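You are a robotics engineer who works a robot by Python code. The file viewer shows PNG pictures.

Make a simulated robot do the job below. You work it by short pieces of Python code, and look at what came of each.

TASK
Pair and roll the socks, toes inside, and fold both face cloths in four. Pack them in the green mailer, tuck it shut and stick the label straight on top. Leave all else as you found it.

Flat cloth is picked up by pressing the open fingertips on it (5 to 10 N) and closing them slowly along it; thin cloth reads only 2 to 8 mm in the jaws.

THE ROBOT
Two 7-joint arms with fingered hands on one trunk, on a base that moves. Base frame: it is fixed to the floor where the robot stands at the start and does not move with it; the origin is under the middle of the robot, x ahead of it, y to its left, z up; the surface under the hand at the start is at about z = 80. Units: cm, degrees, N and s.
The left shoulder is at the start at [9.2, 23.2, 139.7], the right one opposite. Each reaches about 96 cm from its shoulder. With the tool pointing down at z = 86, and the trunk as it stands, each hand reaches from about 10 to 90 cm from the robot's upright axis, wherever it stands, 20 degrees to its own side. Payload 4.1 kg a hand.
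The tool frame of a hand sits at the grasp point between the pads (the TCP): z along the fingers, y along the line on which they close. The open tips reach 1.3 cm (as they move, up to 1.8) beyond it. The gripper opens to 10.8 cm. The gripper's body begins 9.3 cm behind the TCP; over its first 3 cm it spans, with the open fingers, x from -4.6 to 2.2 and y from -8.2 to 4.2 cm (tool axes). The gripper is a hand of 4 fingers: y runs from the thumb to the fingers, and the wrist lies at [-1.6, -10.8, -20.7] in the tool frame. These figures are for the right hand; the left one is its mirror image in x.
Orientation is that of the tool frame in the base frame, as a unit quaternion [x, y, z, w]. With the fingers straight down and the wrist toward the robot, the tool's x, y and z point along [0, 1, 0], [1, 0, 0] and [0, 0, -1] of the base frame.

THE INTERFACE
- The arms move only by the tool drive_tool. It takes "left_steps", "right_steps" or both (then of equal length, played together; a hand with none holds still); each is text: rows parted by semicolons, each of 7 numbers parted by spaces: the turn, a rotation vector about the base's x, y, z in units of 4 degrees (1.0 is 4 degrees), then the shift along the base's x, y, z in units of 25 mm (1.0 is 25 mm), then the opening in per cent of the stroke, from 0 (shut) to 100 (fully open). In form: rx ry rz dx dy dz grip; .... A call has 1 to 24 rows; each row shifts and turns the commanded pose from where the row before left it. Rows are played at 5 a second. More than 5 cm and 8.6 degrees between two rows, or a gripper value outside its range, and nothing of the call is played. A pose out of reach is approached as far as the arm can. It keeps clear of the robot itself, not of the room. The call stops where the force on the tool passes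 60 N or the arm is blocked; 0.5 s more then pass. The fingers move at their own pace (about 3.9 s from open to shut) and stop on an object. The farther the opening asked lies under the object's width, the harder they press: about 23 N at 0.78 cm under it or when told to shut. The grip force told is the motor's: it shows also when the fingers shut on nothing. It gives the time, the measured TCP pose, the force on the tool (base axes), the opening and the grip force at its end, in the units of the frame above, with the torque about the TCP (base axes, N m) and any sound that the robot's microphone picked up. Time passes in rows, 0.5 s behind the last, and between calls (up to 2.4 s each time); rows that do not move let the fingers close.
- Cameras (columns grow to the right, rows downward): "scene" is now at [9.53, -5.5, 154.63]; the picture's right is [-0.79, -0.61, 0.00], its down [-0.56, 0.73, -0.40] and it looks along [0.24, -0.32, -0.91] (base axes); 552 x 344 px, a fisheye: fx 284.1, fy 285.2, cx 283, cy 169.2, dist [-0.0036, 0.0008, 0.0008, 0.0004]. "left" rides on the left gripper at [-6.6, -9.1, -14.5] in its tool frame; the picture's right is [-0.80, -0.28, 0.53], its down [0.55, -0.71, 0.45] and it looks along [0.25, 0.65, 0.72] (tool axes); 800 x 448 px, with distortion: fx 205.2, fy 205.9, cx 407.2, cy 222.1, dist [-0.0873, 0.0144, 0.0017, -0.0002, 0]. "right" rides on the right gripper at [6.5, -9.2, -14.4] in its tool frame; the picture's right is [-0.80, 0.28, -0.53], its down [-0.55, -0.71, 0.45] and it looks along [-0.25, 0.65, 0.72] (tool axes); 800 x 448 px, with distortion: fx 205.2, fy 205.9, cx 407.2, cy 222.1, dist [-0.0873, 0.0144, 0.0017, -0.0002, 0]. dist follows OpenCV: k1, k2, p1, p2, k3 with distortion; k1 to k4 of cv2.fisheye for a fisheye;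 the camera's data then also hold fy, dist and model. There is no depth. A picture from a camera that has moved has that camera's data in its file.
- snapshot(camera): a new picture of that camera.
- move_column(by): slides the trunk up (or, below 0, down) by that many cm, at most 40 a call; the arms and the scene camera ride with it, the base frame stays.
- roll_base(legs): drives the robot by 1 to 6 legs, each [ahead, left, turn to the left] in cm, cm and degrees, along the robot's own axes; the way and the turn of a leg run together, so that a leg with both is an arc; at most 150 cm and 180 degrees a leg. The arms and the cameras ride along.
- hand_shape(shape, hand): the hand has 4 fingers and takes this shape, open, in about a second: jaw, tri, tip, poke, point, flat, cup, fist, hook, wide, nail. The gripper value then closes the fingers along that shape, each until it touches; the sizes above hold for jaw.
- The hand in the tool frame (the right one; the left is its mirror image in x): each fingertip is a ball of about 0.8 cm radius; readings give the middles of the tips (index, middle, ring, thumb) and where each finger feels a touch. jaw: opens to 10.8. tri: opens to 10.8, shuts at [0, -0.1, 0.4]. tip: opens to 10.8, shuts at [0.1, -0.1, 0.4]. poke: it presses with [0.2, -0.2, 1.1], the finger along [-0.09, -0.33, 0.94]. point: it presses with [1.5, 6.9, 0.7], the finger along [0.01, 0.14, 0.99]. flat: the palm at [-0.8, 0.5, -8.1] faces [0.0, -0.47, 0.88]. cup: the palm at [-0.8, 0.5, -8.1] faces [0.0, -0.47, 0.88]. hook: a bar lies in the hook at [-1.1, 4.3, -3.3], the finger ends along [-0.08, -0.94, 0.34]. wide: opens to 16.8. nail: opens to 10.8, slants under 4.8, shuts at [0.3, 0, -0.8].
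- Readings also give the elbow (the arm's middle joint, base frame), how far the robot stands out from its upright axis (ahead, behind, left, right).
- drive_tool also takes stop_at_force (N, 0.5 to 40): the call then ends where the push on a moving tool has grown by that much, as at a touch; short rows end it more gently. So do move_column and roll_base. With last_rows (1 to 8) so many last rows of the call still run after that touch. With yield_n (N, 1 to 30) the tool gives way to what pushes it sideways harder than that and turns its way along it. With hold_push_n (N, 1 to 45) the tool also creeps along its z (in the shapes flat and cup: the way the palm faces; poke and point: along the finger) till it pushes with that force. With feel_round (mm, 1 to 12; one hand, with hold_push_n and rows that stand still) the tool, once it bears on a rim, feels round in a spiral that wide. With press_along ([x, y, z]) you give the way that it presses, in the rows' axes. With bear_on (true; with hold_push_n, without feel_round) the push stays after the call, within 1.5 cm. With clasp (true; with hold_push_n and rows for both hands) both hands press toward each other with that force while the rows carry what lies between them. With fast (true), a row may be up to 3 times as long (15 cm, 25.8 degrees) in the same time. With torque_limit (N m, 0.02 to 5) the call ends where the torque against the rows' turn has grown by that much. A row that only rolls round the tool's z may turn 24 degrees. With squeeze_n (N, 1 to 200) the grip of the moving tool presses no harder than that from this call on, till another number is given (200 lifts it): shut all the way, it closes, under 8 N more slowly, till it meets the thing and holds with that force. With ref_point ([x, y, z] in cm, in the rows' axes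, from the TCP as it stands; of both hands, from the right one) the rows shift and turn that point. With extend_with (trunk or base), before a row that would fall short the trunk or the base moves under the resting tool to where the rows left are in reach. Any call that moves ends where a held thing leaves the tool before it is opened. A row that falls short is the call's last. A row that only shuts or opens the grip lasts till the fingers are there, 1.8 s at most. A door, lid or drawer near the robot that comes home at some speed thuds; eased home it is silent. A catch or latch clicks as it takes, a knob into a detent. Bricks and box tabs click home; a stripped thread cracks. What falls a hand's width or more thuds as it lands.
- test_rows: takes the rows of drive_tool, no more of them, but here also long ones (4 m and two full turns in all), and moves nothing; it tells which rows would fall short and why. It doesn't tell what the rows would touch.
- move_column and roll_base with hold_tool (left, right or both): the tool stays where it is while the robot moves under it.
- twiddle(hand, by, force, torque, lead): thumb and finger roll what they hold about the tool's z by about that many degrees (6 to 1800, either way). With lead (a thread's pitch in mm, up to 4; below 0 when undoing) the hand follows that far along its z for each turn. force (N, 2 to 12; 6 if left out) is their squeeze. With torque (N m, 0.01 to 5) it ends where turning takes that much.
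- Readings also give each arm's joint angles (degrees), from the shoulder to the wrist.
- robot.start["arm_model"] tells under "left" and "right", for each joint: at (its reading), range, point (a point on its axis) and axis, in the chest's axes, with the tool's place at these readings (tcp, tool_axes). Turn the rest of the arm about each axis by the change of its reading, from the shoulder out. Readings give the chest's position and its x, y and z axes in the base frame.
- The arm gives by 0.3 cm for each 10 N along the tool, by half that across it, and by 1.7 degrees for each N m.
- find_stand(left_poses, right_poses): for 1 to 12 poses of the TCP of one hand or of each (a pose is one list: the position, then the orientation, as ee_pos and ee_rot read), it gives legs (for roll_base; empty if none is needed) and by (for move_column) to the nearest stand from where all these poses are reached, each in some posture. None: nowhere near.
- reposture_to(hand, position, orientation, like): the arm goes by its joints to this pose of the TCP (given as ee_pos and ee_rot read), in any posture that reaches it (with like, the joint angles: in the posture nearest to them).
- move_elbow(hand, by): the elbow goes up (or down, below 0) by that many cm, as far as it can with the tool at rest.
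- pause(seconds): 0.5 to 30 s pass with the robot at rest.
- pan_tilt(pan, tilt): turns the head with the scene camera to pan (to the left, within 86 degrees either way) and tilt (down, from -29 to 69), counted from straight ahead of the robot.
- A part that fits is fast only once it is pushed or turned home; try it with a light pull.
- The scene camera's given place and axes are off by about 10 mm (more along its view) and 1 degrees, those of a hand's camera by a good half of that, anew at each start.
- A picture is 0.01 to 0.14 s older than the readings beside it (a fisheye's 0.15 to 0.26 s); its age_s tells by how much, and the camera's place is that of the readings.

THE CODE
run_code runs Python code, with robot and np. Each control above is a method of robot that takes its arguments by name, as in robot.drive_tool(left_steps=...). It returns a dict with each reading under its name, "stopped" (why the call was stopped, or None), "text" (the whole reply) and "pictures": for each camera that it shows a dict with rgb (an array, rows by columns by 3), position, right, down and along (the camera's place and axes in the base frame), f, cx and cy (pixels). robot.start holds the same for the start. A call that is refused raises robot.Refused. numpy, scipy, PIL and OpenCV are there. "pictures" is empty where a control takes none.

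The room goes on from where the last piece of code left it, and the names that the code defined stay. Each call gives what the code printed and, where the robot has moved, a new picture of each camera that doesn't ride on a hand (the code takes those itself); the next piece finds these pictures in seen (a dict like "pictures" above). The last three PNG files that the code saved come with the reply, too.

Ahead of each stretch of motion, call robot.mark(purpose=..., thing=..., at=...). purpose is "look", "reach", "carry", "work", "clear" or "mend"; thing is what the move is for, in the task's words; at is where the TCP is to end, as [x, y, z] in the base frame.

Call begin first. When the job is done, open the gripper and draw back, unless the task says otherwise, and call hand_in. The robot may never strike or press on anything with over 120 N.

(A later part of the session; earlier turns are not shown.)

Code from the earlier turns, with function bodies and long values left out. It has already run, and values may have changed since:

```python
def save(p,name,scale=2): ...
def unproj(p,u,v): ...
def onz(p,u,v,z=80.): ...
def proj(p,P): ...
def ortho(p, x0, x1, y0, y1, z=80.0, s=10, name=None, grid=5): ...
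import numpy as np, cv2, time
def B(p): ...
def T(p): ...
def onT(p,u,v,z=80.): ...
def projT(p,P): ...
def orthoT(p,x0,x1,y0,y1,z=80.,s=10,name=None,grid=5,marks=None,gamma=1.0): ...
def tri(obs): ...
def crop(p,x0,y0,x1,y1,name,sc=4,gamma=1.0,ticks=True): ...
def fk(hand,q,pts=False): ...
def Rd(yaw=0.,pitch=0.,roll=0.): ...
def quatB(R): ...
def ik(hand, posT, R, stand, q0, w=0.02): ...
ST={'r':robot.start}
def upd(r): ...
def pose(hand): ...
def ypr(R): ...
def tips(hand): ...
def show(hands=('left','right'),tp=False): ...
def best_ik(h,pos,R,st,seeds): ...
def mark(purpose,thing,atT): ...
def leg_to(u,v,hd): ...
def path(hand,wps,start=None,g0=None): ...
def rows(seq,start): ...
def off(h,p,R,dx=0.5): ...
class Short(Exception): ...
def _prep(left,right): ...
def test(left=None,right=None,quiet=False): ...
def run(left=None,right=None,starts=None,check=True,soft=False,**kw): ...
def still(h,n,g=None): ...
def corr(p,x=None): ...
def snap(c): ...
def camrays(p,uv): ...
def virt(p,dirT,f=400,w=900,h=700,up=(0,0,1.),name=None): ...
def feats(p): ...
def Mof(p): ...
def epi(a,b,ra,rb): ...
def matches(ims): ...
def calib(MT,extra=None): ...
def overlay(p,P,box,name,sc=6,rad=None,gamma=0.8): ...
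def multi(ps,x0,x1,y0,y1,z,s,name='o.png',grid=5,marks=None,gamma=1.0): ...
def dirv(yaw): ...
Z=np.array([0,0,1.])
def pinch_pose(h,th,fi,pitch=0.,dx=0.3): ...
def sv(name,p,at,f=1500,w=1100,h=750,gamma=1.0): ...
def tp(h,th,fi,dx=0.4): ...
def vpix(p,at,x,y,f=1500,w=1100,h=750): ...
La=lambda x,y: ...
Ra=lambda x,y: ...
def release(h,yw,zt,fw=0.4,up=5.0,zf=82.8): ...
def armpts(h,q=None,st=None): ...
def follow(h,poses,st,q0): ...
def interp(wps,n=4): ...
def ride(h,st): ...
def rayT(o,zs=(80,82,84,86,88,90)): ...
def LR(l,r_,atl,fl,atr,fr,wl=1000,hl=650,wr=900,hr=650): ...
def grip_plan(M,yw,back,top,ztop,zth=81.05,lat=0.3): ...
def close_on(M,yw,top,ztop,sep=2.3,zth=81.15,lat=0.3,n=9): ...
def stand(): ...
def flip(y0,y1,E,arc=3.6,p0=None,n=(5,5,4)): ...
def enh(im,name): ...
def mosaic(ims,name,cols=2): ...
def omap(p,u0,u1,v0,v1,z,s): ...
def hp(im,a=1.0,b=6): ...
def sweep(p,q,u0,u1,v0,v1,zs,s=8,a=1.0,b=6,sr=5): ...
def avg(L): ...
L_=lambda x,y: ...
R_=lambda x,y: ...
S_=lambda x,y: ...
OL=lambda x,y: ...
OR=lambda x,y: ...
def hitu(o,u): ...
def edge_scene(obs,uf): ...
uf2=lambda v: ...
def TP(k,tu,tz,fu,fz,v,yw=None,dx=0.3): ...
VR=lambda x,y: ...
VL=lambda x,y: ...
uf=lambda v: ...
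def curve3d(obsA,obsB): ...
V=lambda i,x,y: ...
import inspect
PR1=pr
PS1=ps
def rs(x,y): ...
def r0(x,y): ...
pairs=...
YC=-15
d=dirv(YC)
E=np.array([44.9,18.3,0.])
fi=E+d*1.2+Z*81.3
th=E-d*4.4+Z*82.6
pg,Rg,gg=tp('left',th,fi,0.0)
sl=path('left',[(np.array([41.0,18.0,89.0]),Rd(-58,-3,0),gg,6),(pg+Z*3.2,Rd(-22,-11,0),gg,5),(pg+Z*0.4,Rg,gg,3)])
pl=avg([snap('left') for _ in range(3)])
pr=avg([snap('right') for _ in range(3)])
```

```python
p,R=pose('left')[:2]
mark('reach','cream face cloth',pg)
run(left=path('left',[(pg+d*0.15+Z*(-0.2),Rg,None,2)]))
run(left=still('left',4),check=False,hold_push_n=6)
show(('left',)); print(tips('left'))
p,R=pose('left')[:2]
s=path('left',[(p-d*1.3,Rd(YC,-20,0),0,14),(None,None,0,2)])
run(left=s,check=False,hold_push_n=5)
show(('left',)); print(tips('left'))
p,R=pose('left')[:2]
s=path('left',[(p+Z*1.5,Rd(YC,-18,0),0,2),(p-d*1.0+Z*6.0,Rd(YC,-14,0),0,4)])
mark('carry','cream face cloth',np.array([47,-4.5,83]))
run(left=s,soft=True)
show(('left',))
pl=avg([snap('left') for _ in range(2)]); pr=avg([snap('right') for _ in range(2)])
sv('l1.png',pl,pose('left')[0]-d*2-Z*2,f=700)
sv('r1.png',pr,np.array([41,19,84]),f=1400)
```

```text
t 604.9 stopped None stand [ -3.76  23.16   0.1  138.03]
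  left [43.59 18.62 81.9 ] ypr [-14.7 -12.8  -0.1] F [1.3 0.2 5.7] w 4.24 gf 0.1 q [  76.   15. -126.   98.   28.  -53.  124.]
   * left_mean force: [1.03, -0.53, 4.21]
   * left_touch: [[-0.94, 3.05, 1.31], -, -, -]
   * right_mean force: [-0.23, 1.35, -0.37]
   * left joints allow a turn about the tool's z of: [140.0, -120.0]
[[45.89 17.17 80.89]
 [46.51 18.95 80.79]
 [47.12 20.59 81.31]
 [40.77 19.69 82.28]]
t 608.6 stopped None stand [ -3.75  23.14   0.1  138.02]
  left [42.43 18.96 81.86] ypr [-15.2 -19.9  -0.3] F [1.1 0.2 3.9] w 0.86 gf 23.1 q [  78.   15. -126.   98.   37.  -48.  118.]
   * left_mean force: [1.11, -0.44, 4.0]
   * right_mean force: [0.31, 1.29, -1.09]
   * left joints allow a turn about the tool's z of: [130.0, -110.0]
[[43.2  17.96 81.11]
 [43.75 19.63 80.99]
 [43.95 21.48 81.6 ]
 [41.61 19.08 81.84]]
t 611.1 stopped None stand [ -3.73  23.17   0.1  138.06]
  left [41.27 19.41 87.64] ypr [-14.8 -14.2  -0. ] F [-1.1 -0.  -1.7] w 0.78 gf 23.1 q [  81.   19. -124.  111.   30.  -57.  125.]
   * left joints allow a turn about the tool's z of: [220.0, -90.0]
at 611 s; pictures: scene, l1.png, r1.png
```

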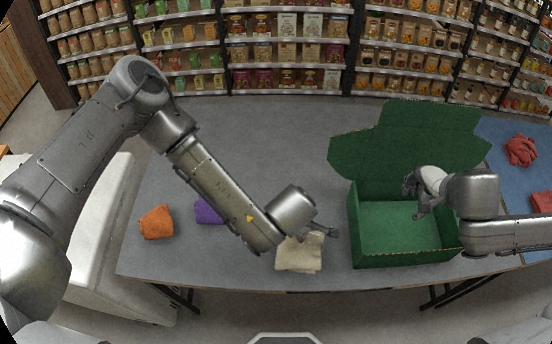

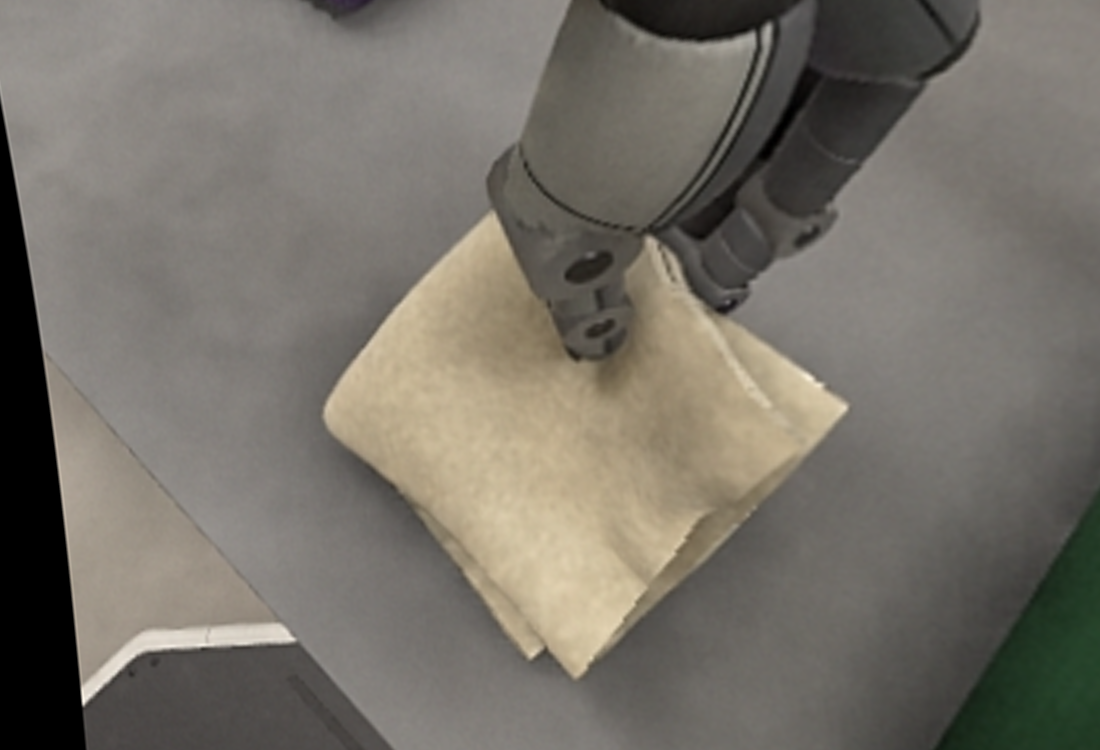

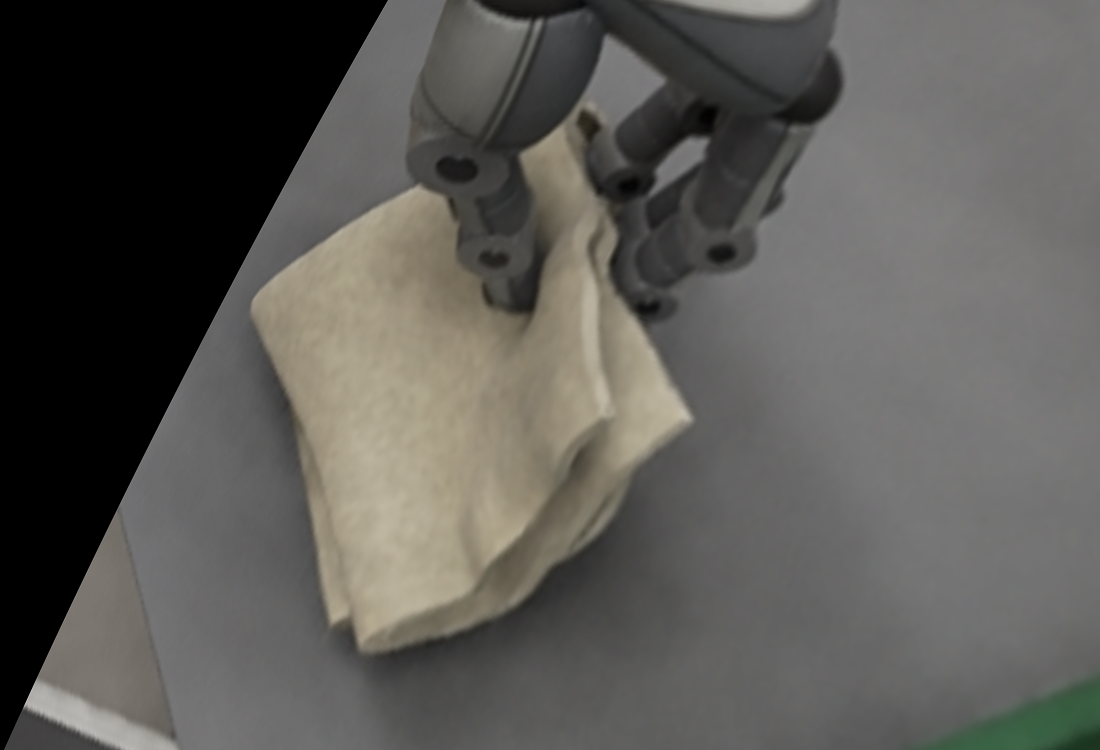

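```python
pl=avg([snap('left') for _ in range(4)]); pr=avg([snap('right') for _ in range(4)]); ps=avg([snap('scene') for _ in range(4)])
orthoT(pr,28,54,6,34,z=80.5,s=30,name='r1.png')
orthoT(pl,28,54,6,34,z=80.5,s=30,name='l1.png')
sv('r2.png',pr,np.array([40,16,83]),f=2600,gamma=0.8)
print(T(pl['position']),T(pr['position']))
```

```text
[ 33.6   14.75 104.21] [ 33.3    0.06 116.54]
at 611 s; pictures: r1.png, l1.png, r2.png
```

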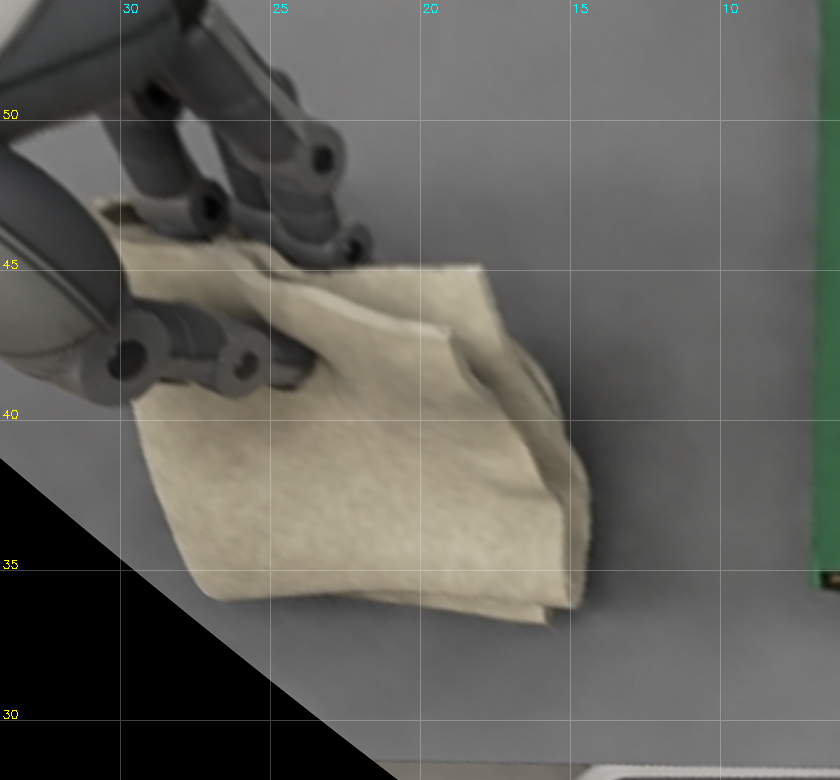

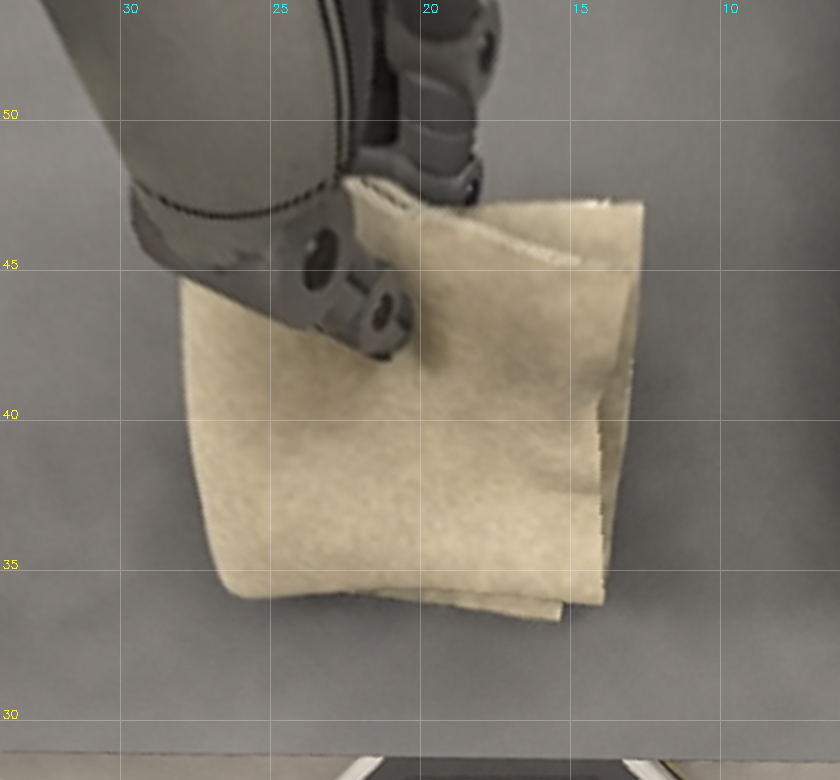

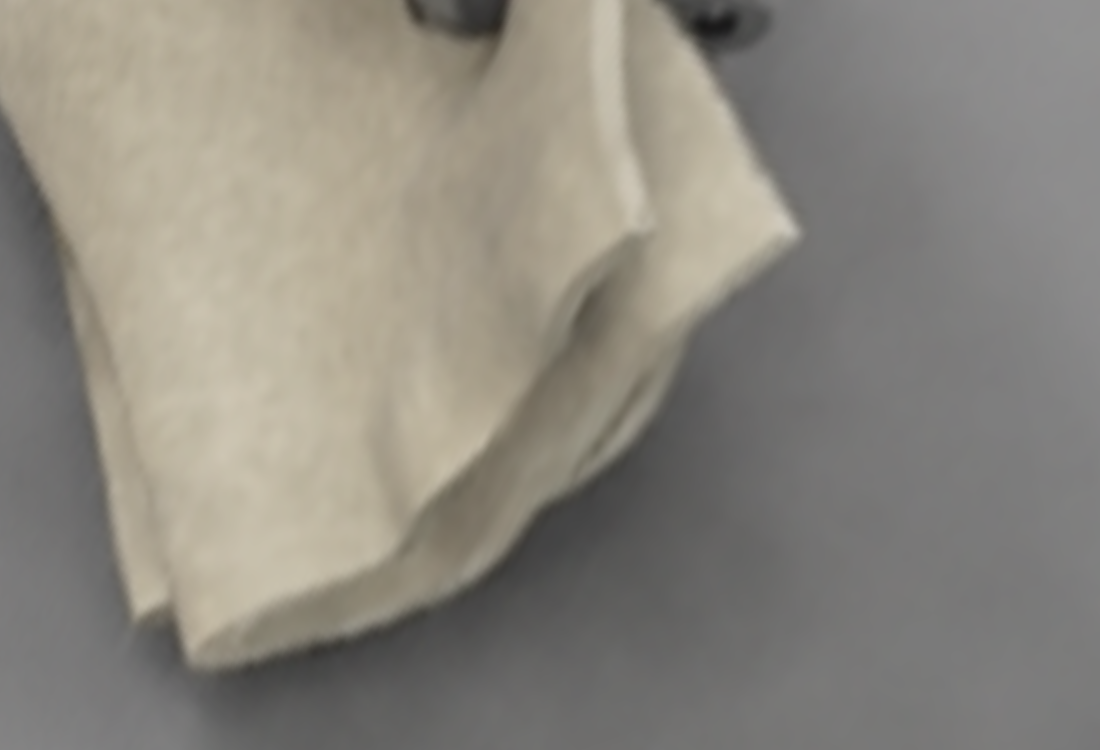

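```python
p,R=pose('left')[:2]
s=path('left',[(np.array([39.5,20.5,94.0]),Rd(-12,-8,0),0,4)])
print(test(left=s))
run(left=s,soft=True)
show(('left',))
pl=avg([snap('left') for _ in range(3)]); pr=avg([snap('right') for _ in range(3)])
sv('l1.png',pl,pose('left')[0]-d*2-Z*4,f=700)
sv('r1.png',pr,np.array([38.5,19,88]),f=1300)
```

```text
TEST(4 of 4 rows): every row is in reach
True
t 612.5 stopped None stand [ -3.73  23.15   0.1  138.03]
  left [39.48 20.47 94.05] ypr [-11.9  -8.2   0.3] F [-1.8  0.8 -0.9] w 0.5 gf 23.1 q [  85.   23. -123.  124.   27.  -70.  132.]
   * left joints allow a turn about the tool's z of: [280.0, -70.0]
at 613 s; pictures: scene, l1.png, r1.png
```

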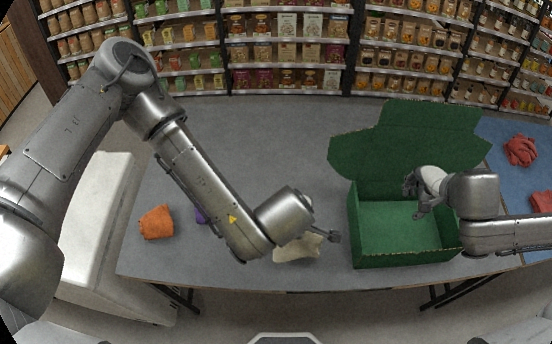

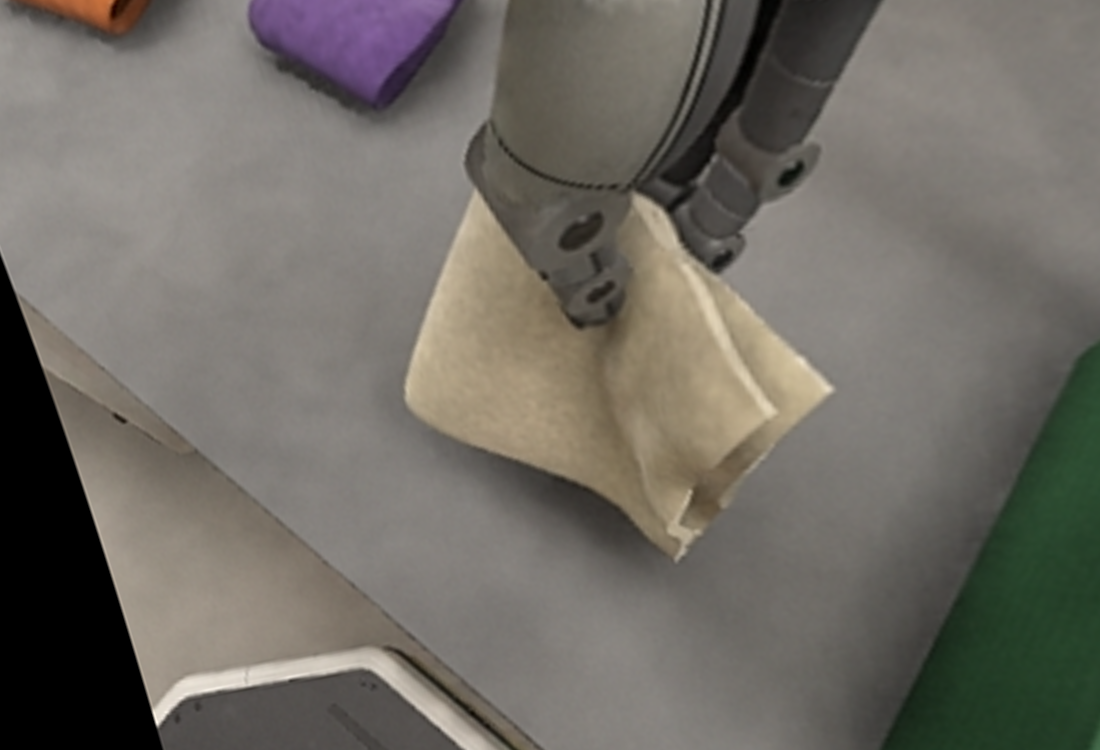

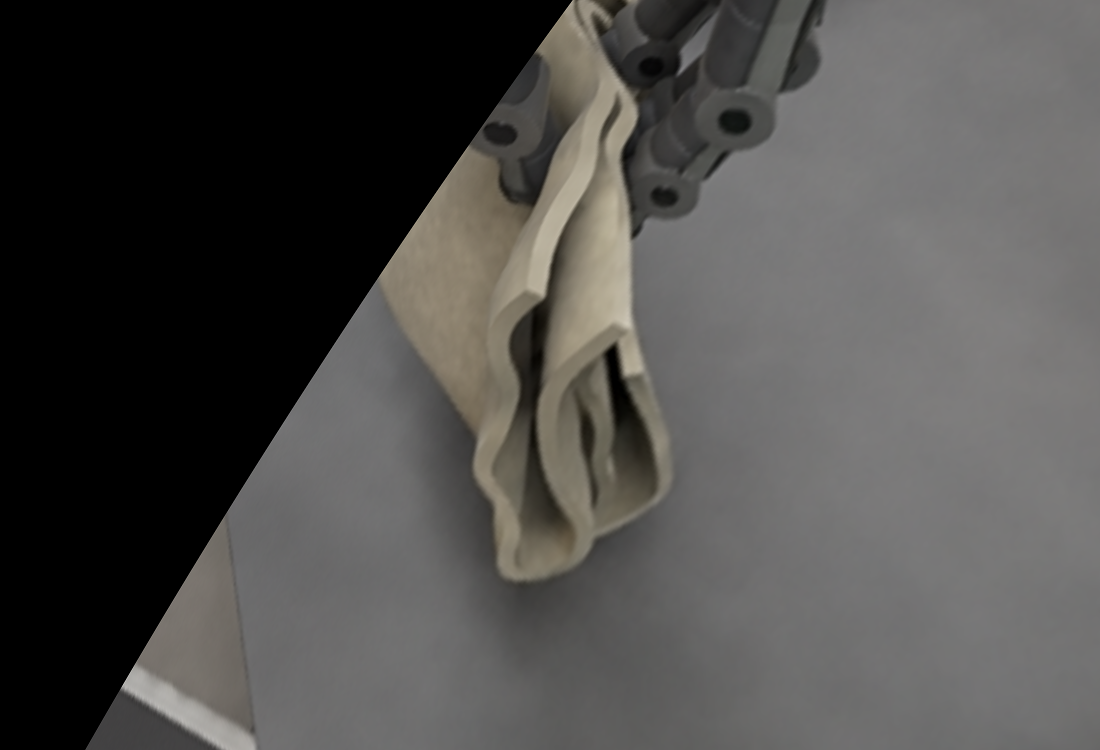

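```python
aL=pose('left')[0]-d*2-Z*4; aR=np.array([38.5,19,88])
def L_(x,y): return vpix(pl,aL,x,y,f=700)
def R_(x,y): return vpix(pr,aR,x,y,f=1300)
for n,a,b in [('near right',(681,560),(515,578)),('top corner1',(774,412),(535,296)),('corner2',(832,389),(624,328))]:
    print(n,tri([L_(*a),R_(*b)]))
ps=avg([snap('scene') for _ in range(4)])
sv('s1.png',ps,np.array([38,20,87]),f=2400)
sv('r2.png',pr,np.array([40,17,89]),f=2800,gamma=0.8)
print(ST['r'].get('left_touch'))
```

```text
near right (array([36.29, 14.53, 85.8 ]), [0.05, 0.05])
top corner1 (array([37.14, 15.08, 96.73]), [0.02, 0.02])
corner2 (array([38.71, 14.33, 96.08]), [0.01, 0.01])
None
at 613 s; pictures: s1.png, r2.png
```

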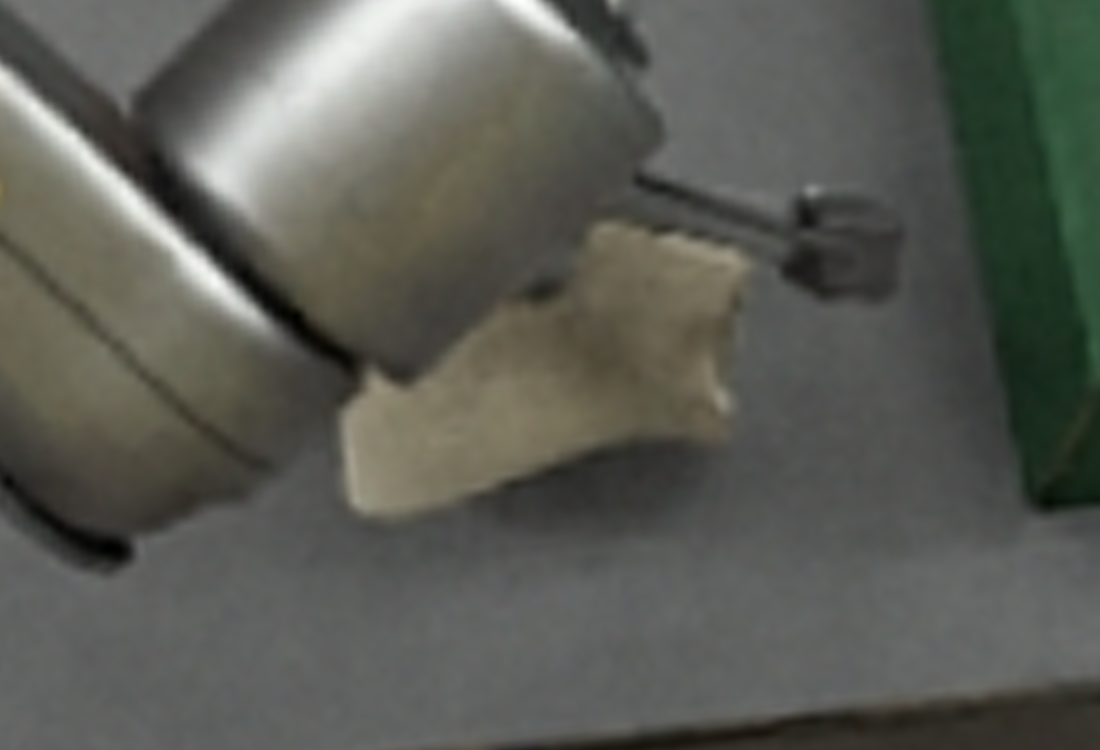

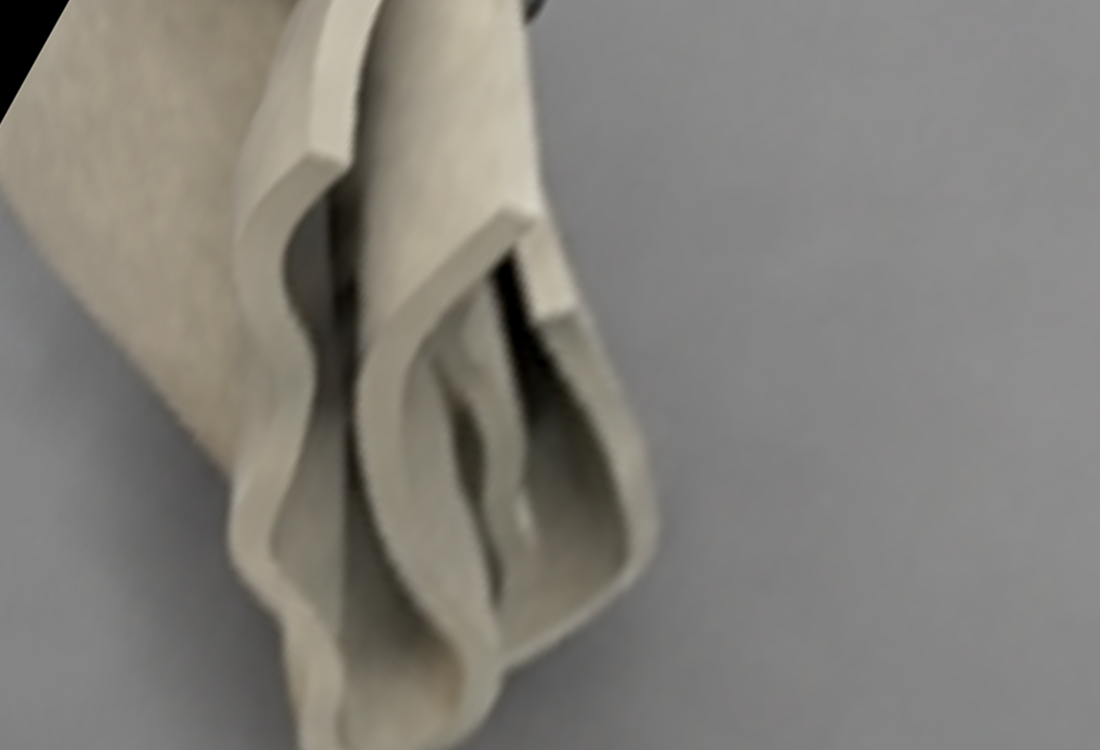

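```python
s=path('left',[(np.array([41.5,20.5,98.5]),Rd(-8,-4,0),0,4)])
print(test(left=s))
run(left=s,soft=True)
show(('left',))
pl=avg([snap('left') for _ in range(3)]); pr=avg([snap('right') for _ in range(3)]); ps=avg([snap('scene') for _ in range(4)])
sv('l1.png',pl,pose('left')[0]-d*2-Z*4,f=700)
sv('r1.png',pr,np.array([40.5,19,92.5]),f=1300)
sv('s1.png',ps,np.array([40,20,91]),f=2400)
```

```text
TEST(4 of 4 rows): every row is in reach
True
t 614.3 stopped None stand [ -3.74  23.17   0.1  137.97]
  left [41.52 20.6  98.47] ypr [-8.3 -4.   0.1] F [-1.9  0.9 -2.1] w 0.48 gf 23.3 q [  89.   25. -120.  128.   28.  -74.  135.]
   * left joints allow a turn about the tool's z of: [290.0, -60.0]
at 615 s; pictures: scene, l1.png, r1.png, s1.png
```

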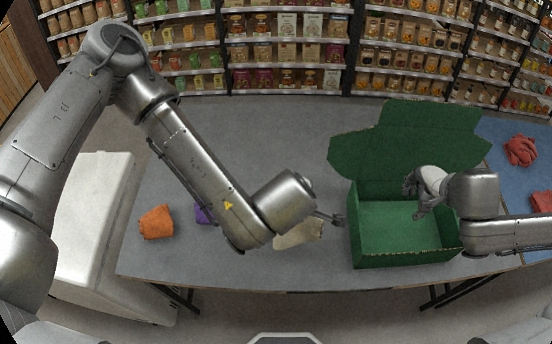

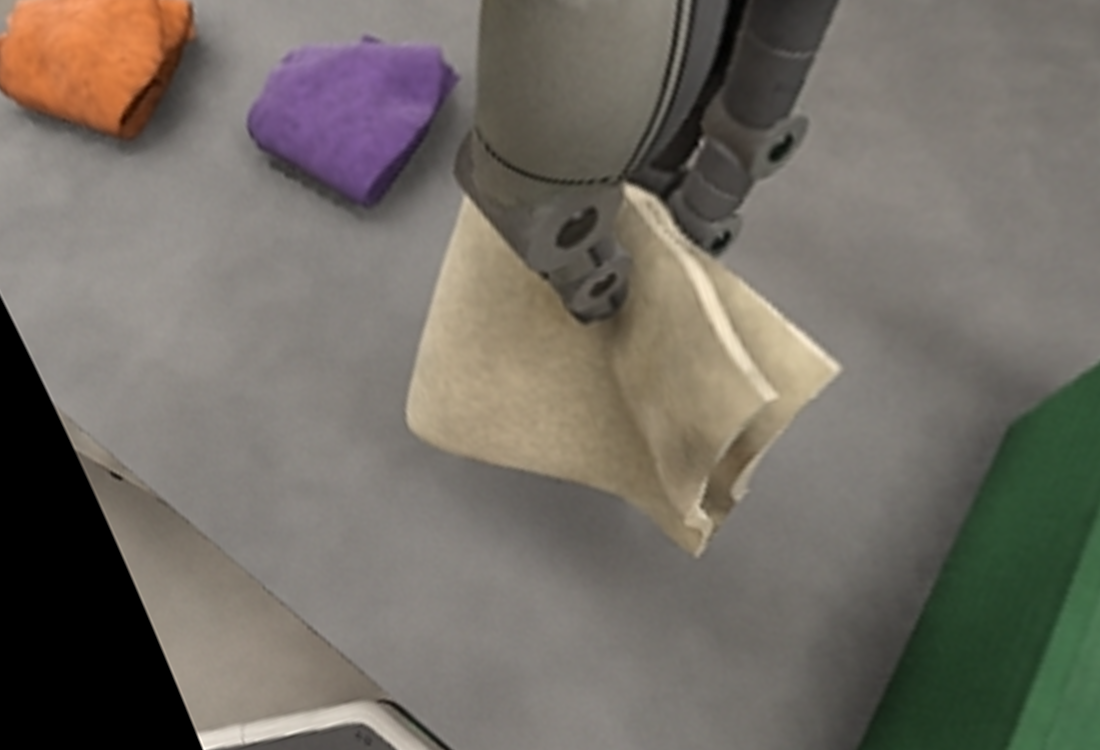

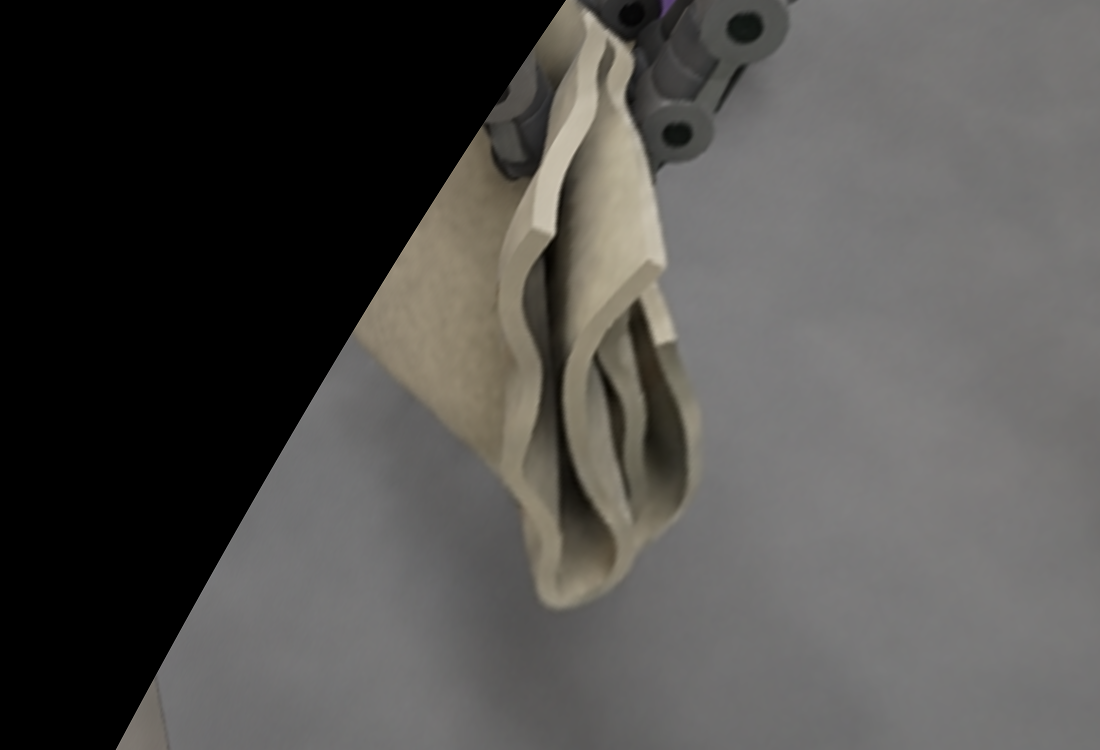

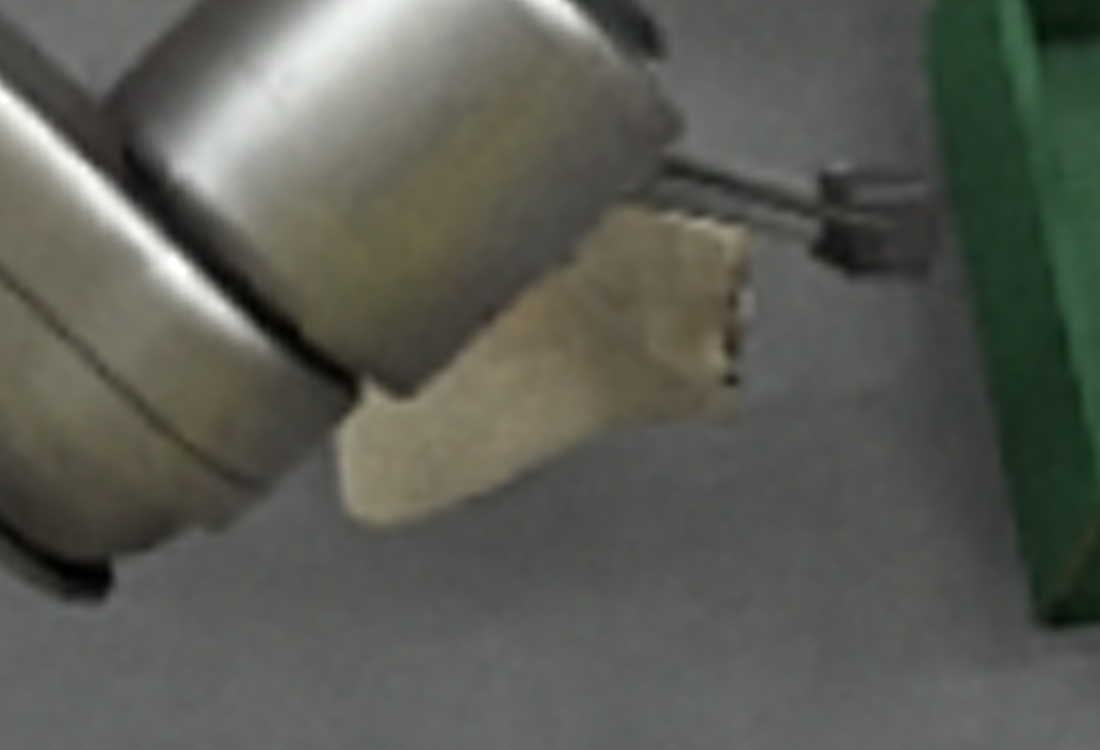

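```python
s=path('left',[(np.array([43.5,20.6,104.0]),Rd(-4,-2,0),0,4)])
print(test(left=s))
run(left=s,soft=True)
show()
for h in ('left','right'):
    P,tcp=armpts(h); print(h,P.round(0).tolist())
print(leg_to(-3.7,-2.0,0))
am=robot.start['arm_model']; print({k:[(j['range']) for j in v['joints']] if isinstance(v,dict) and 'joints' in v else type(v) for k,v in am.items()})
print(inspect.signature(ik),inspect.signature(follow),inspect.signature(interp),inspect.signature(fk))
```

```text
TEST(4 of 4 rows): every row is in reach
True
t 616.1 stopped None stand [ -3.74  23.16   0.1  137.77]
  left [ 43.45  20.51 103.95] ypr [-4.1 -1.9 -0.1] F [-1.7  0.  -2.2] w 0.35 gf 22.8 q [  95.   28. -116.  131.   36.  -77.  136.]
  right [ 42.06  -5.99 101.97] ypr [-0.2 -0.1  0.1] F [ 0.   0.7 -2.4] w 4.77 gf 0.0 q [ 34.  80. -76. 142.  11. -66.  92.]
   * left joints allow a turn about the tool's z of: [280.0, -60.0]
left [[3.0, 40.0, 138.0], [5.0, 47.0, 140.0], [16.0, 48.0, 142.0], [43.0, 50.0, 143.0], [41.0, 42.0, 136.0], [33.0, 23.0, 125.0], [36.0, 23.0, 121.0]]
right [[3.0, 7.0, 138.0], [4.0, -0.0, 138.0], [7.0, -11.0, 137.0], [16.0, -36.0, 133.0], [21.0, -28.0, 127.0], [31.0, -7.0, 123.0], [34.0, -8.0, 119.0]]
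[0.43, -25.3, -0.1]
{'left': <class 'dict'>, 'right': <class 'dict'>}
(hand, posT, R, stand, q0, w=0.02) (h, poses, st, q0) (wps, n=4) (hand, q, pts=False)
at 617 s; pictures: scene
```

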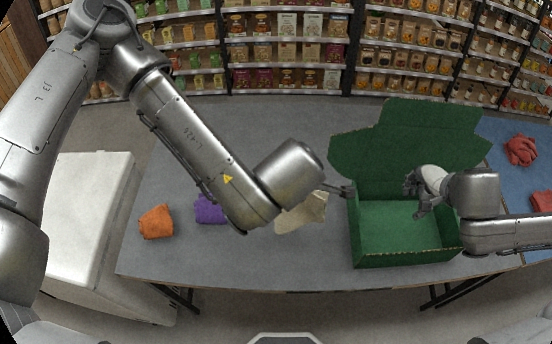

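```python
pl=snap('left'); sv('l0.png',pl,pose('left')[0]-d*2-Z*4,f=700)
mark('carry','cream face cloth',np.array([43.5,-4.6,104]))
upd(robot.roll_base(legs=[[0.0,-25.2,0.0]]))
show()
pl=avg([snap('left') for _ in range(2)]); pr=avg([snap('right') for _ in range(2)]); ps=avg([snap('scene') for _ in range(2)])
sv('l1.png',pl,pose('left')[0]-d*2-Z*8,f=500)
sv('r1.png',pr,pose('left')[0]-Z*7,f=1000)
```

```text
t 619.4 stopped None stand [ -3.66  -1.85   0.1  137.77]
  left [ 43.57  -4.61 103.95] ypr [-4.2 -1.9 -0.1] F [-1.2  0.  -0.8] w 0.34 gf 23.3 q [  95.   28. -116.  131.   36.  -77.  136.]
  right [ 42.07 -31.09 101.96] ypr [-0.4 -0.2  0.1] F [-0.9  0.7 -0.9] w 4.77 gf 0.0 q [ 34.  80. -76. 142.  11. -66.  92.]
at 619 s; pictures: scene, l0.png, l1.png, r1.png
```

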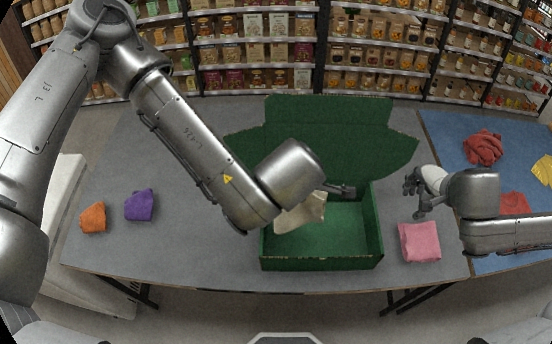

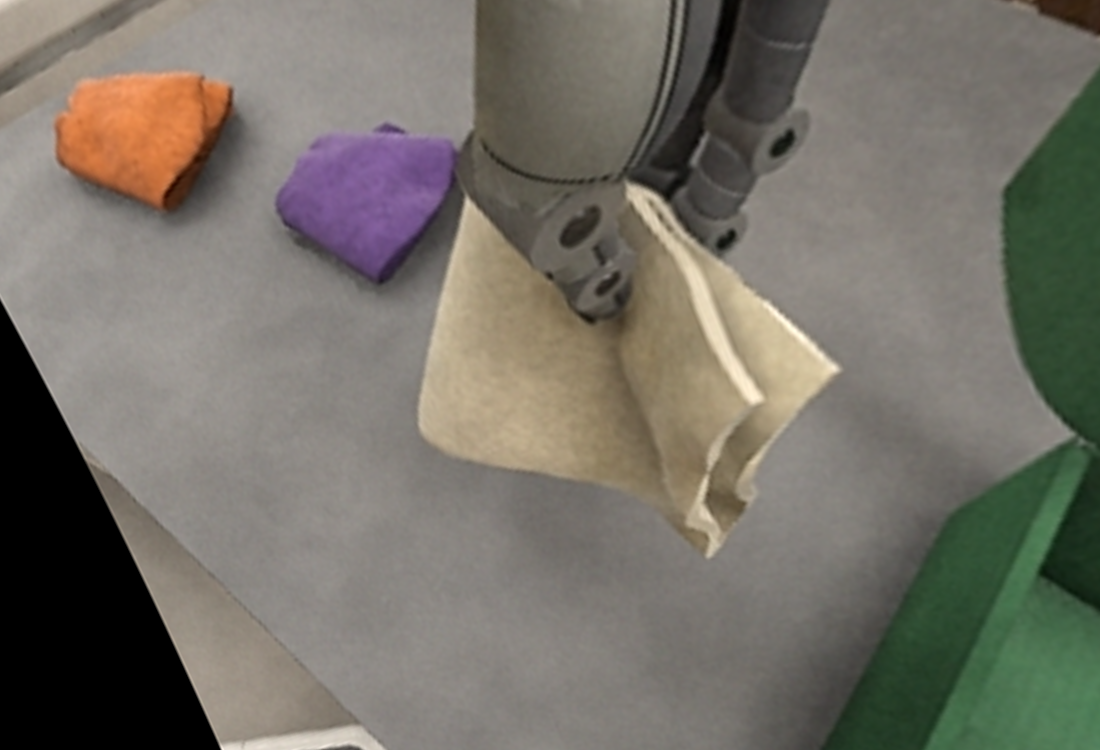

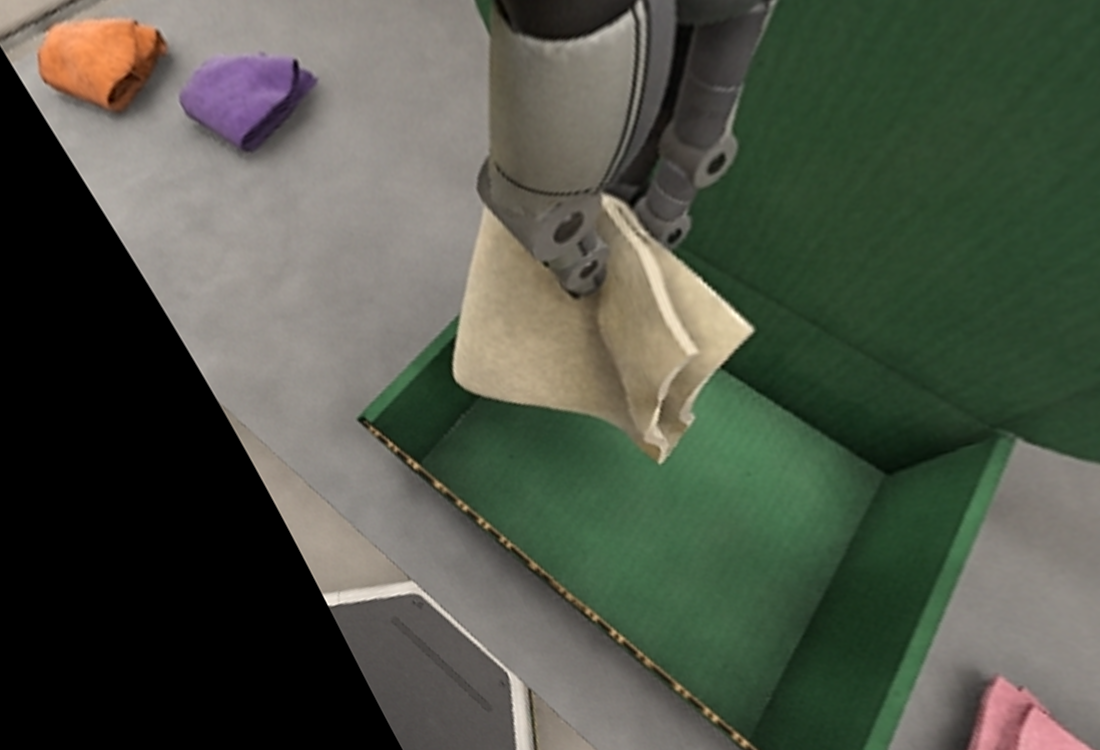

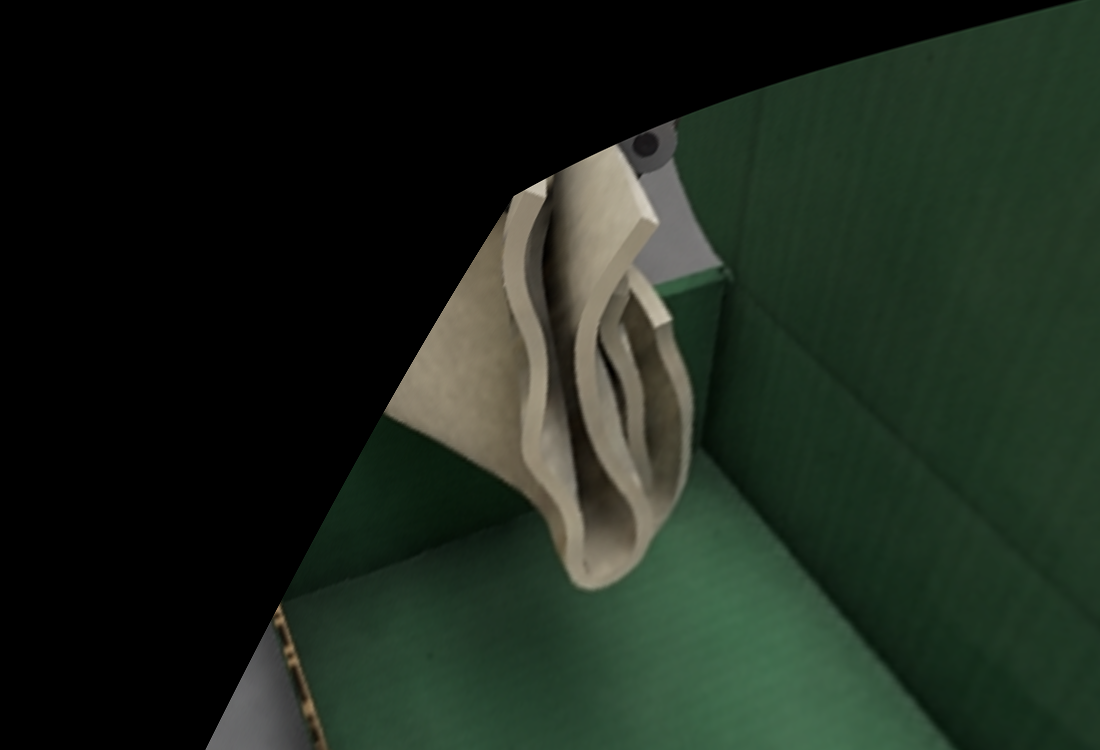

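```python
v0=-5.3
w=[(np.array([42.0,v0,97.0]),Rd(-3,-3,0),0,4),(np.array([41.7,v0,92.0]),Rd(-1,-6,0),0,3),(np.array([43.6,v0,88.8]),Rd(0,-9,0),0,3),(np.array([46.0,v0,85.6]),Rd(0,-12,0),0,3),(np.array([47.3,v0,83.6]),Rd(0,-13,0),0,3)]
s=path('left',w)
print(test(left=s))
mark('carry','cream face cloth',s[-1][0])
run(left=s,soft=True)
show(('left',))
pl=avg([snap('left') for _ in range(2)]); pr=avg([snap('right') for _ in range(2)]); ps=avg([snap('scene') for _ in range(2)])
orthoT(pl,30,60,-22,8,z=81.3,s=28,name='l1.png')
sv('r1.png',pr,np.array([44,-6,83]),f=1300)
```

```text
TEST(16 of 16 rows): every row is in reach
True
t 623.2 stopped None stand [ -3.65  -1.83   0.2  137.76]
  left [47.23 -5.28 83.61] ypr [ -0.1 -13.    0.1] F [-1.4  0.3  1.2] w 0.3 gf 23.0 q [  77.   17. -122.   98.   36.  -57.  129.]
   * left joints allow a turn about the tool's z of: [150.0, -110.0]
at 623 s; pictures: scene, l1.png, r1.png
```

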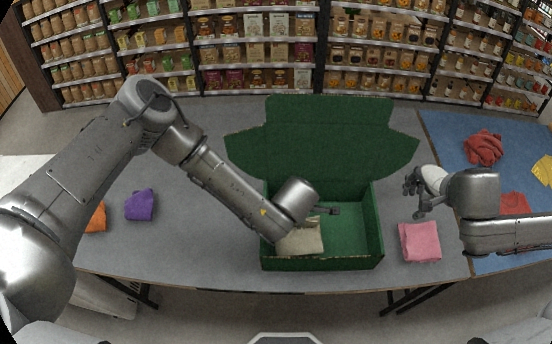

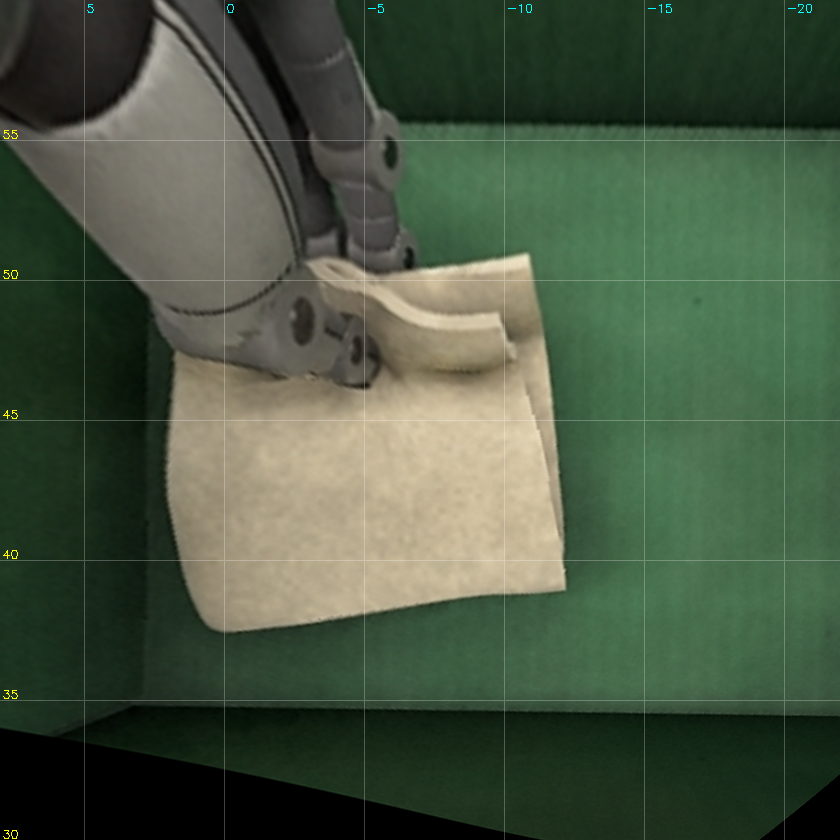

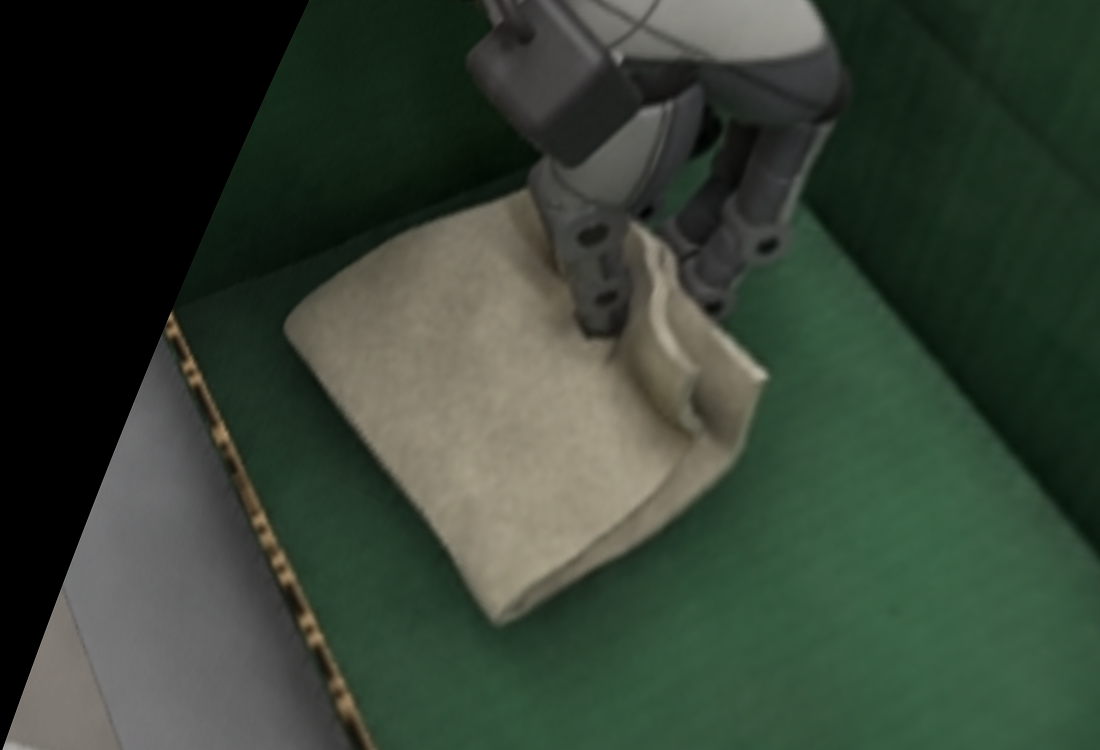

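```python
k='left'; d=dirv(0); t=tips(k); th=t[3].copy(); print(t)
w=[]
for a,zt,b,zf,n in [(0.3,83.4,1.8,82.6,3),(1.2,83.2,3.1,82.9,3)]:
    tt=th+d*a; tt[2]=zt; ff=th+d*(1.5+b); ff[2]=zf
    p,R,g=tp(k,tt,ff,0.2); w.append((p,R,g,n)); print(p.round(1),ypr(R).round(1),round(g))
w.append((p+d*0.5+Z*1.3,Rd(0,0,0),g,2)); w.append((p-d*2.5+Z*8,Rd(0,0,0),g+8,3)); w.append((np.array([46,-3.0,96.5]),Rd(0,0,0),g+20,2))
s=path('left',w)
print(test(left=s))
mark('clear','cream face cloth',s[-1][0])
run(left=s,soft=True)
show(('left',))
pl=avg([snap('left') for _ in range(3)]); pr=avg([snap('right') for _ in range(3)]); ps=avg([snap('scene') for _ in range(2)])
orthoT(pl,30,60,-22,8,z=81.3,s=28,name='l1.png')
sv('r1.png',pr,np.array([45,-6,82]),f=2000,gamma=0.8)
orthoT(pr,28,56,-56,-28,z=81.0,s=30,name='r2.png')
```

```text
[[48.06 -6.39 83.01]
 [48.32 -4.44 82.89]
 [47.74 -2.48 83.36]
 [46.51 -5.39 83.64]]
[48.4 -5.6 83.4] [ -0.  -14.9   0. ] 15
[49.4 -5.6 83.4] [-0. -5.  0.] 18
TEST(13 of 13 rows): every row is in reach
True
t 626.6 stopped None stand [ -3.63  -1.86   0.1  137.81]
  left [46.08 -3.02 96.45] ypr [ 0.  -0.1 -0.4] F [-0.2  0.  -1.2] w 4.0 gf 0.2 q [  86.   26. -120.  122.   27.  -76.  138.]
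   * left joints allow a turn about the tool's z of: [330.0, -60.0]
at 627 s; pictures: scene, l1.png, r1.png, r2.png
```

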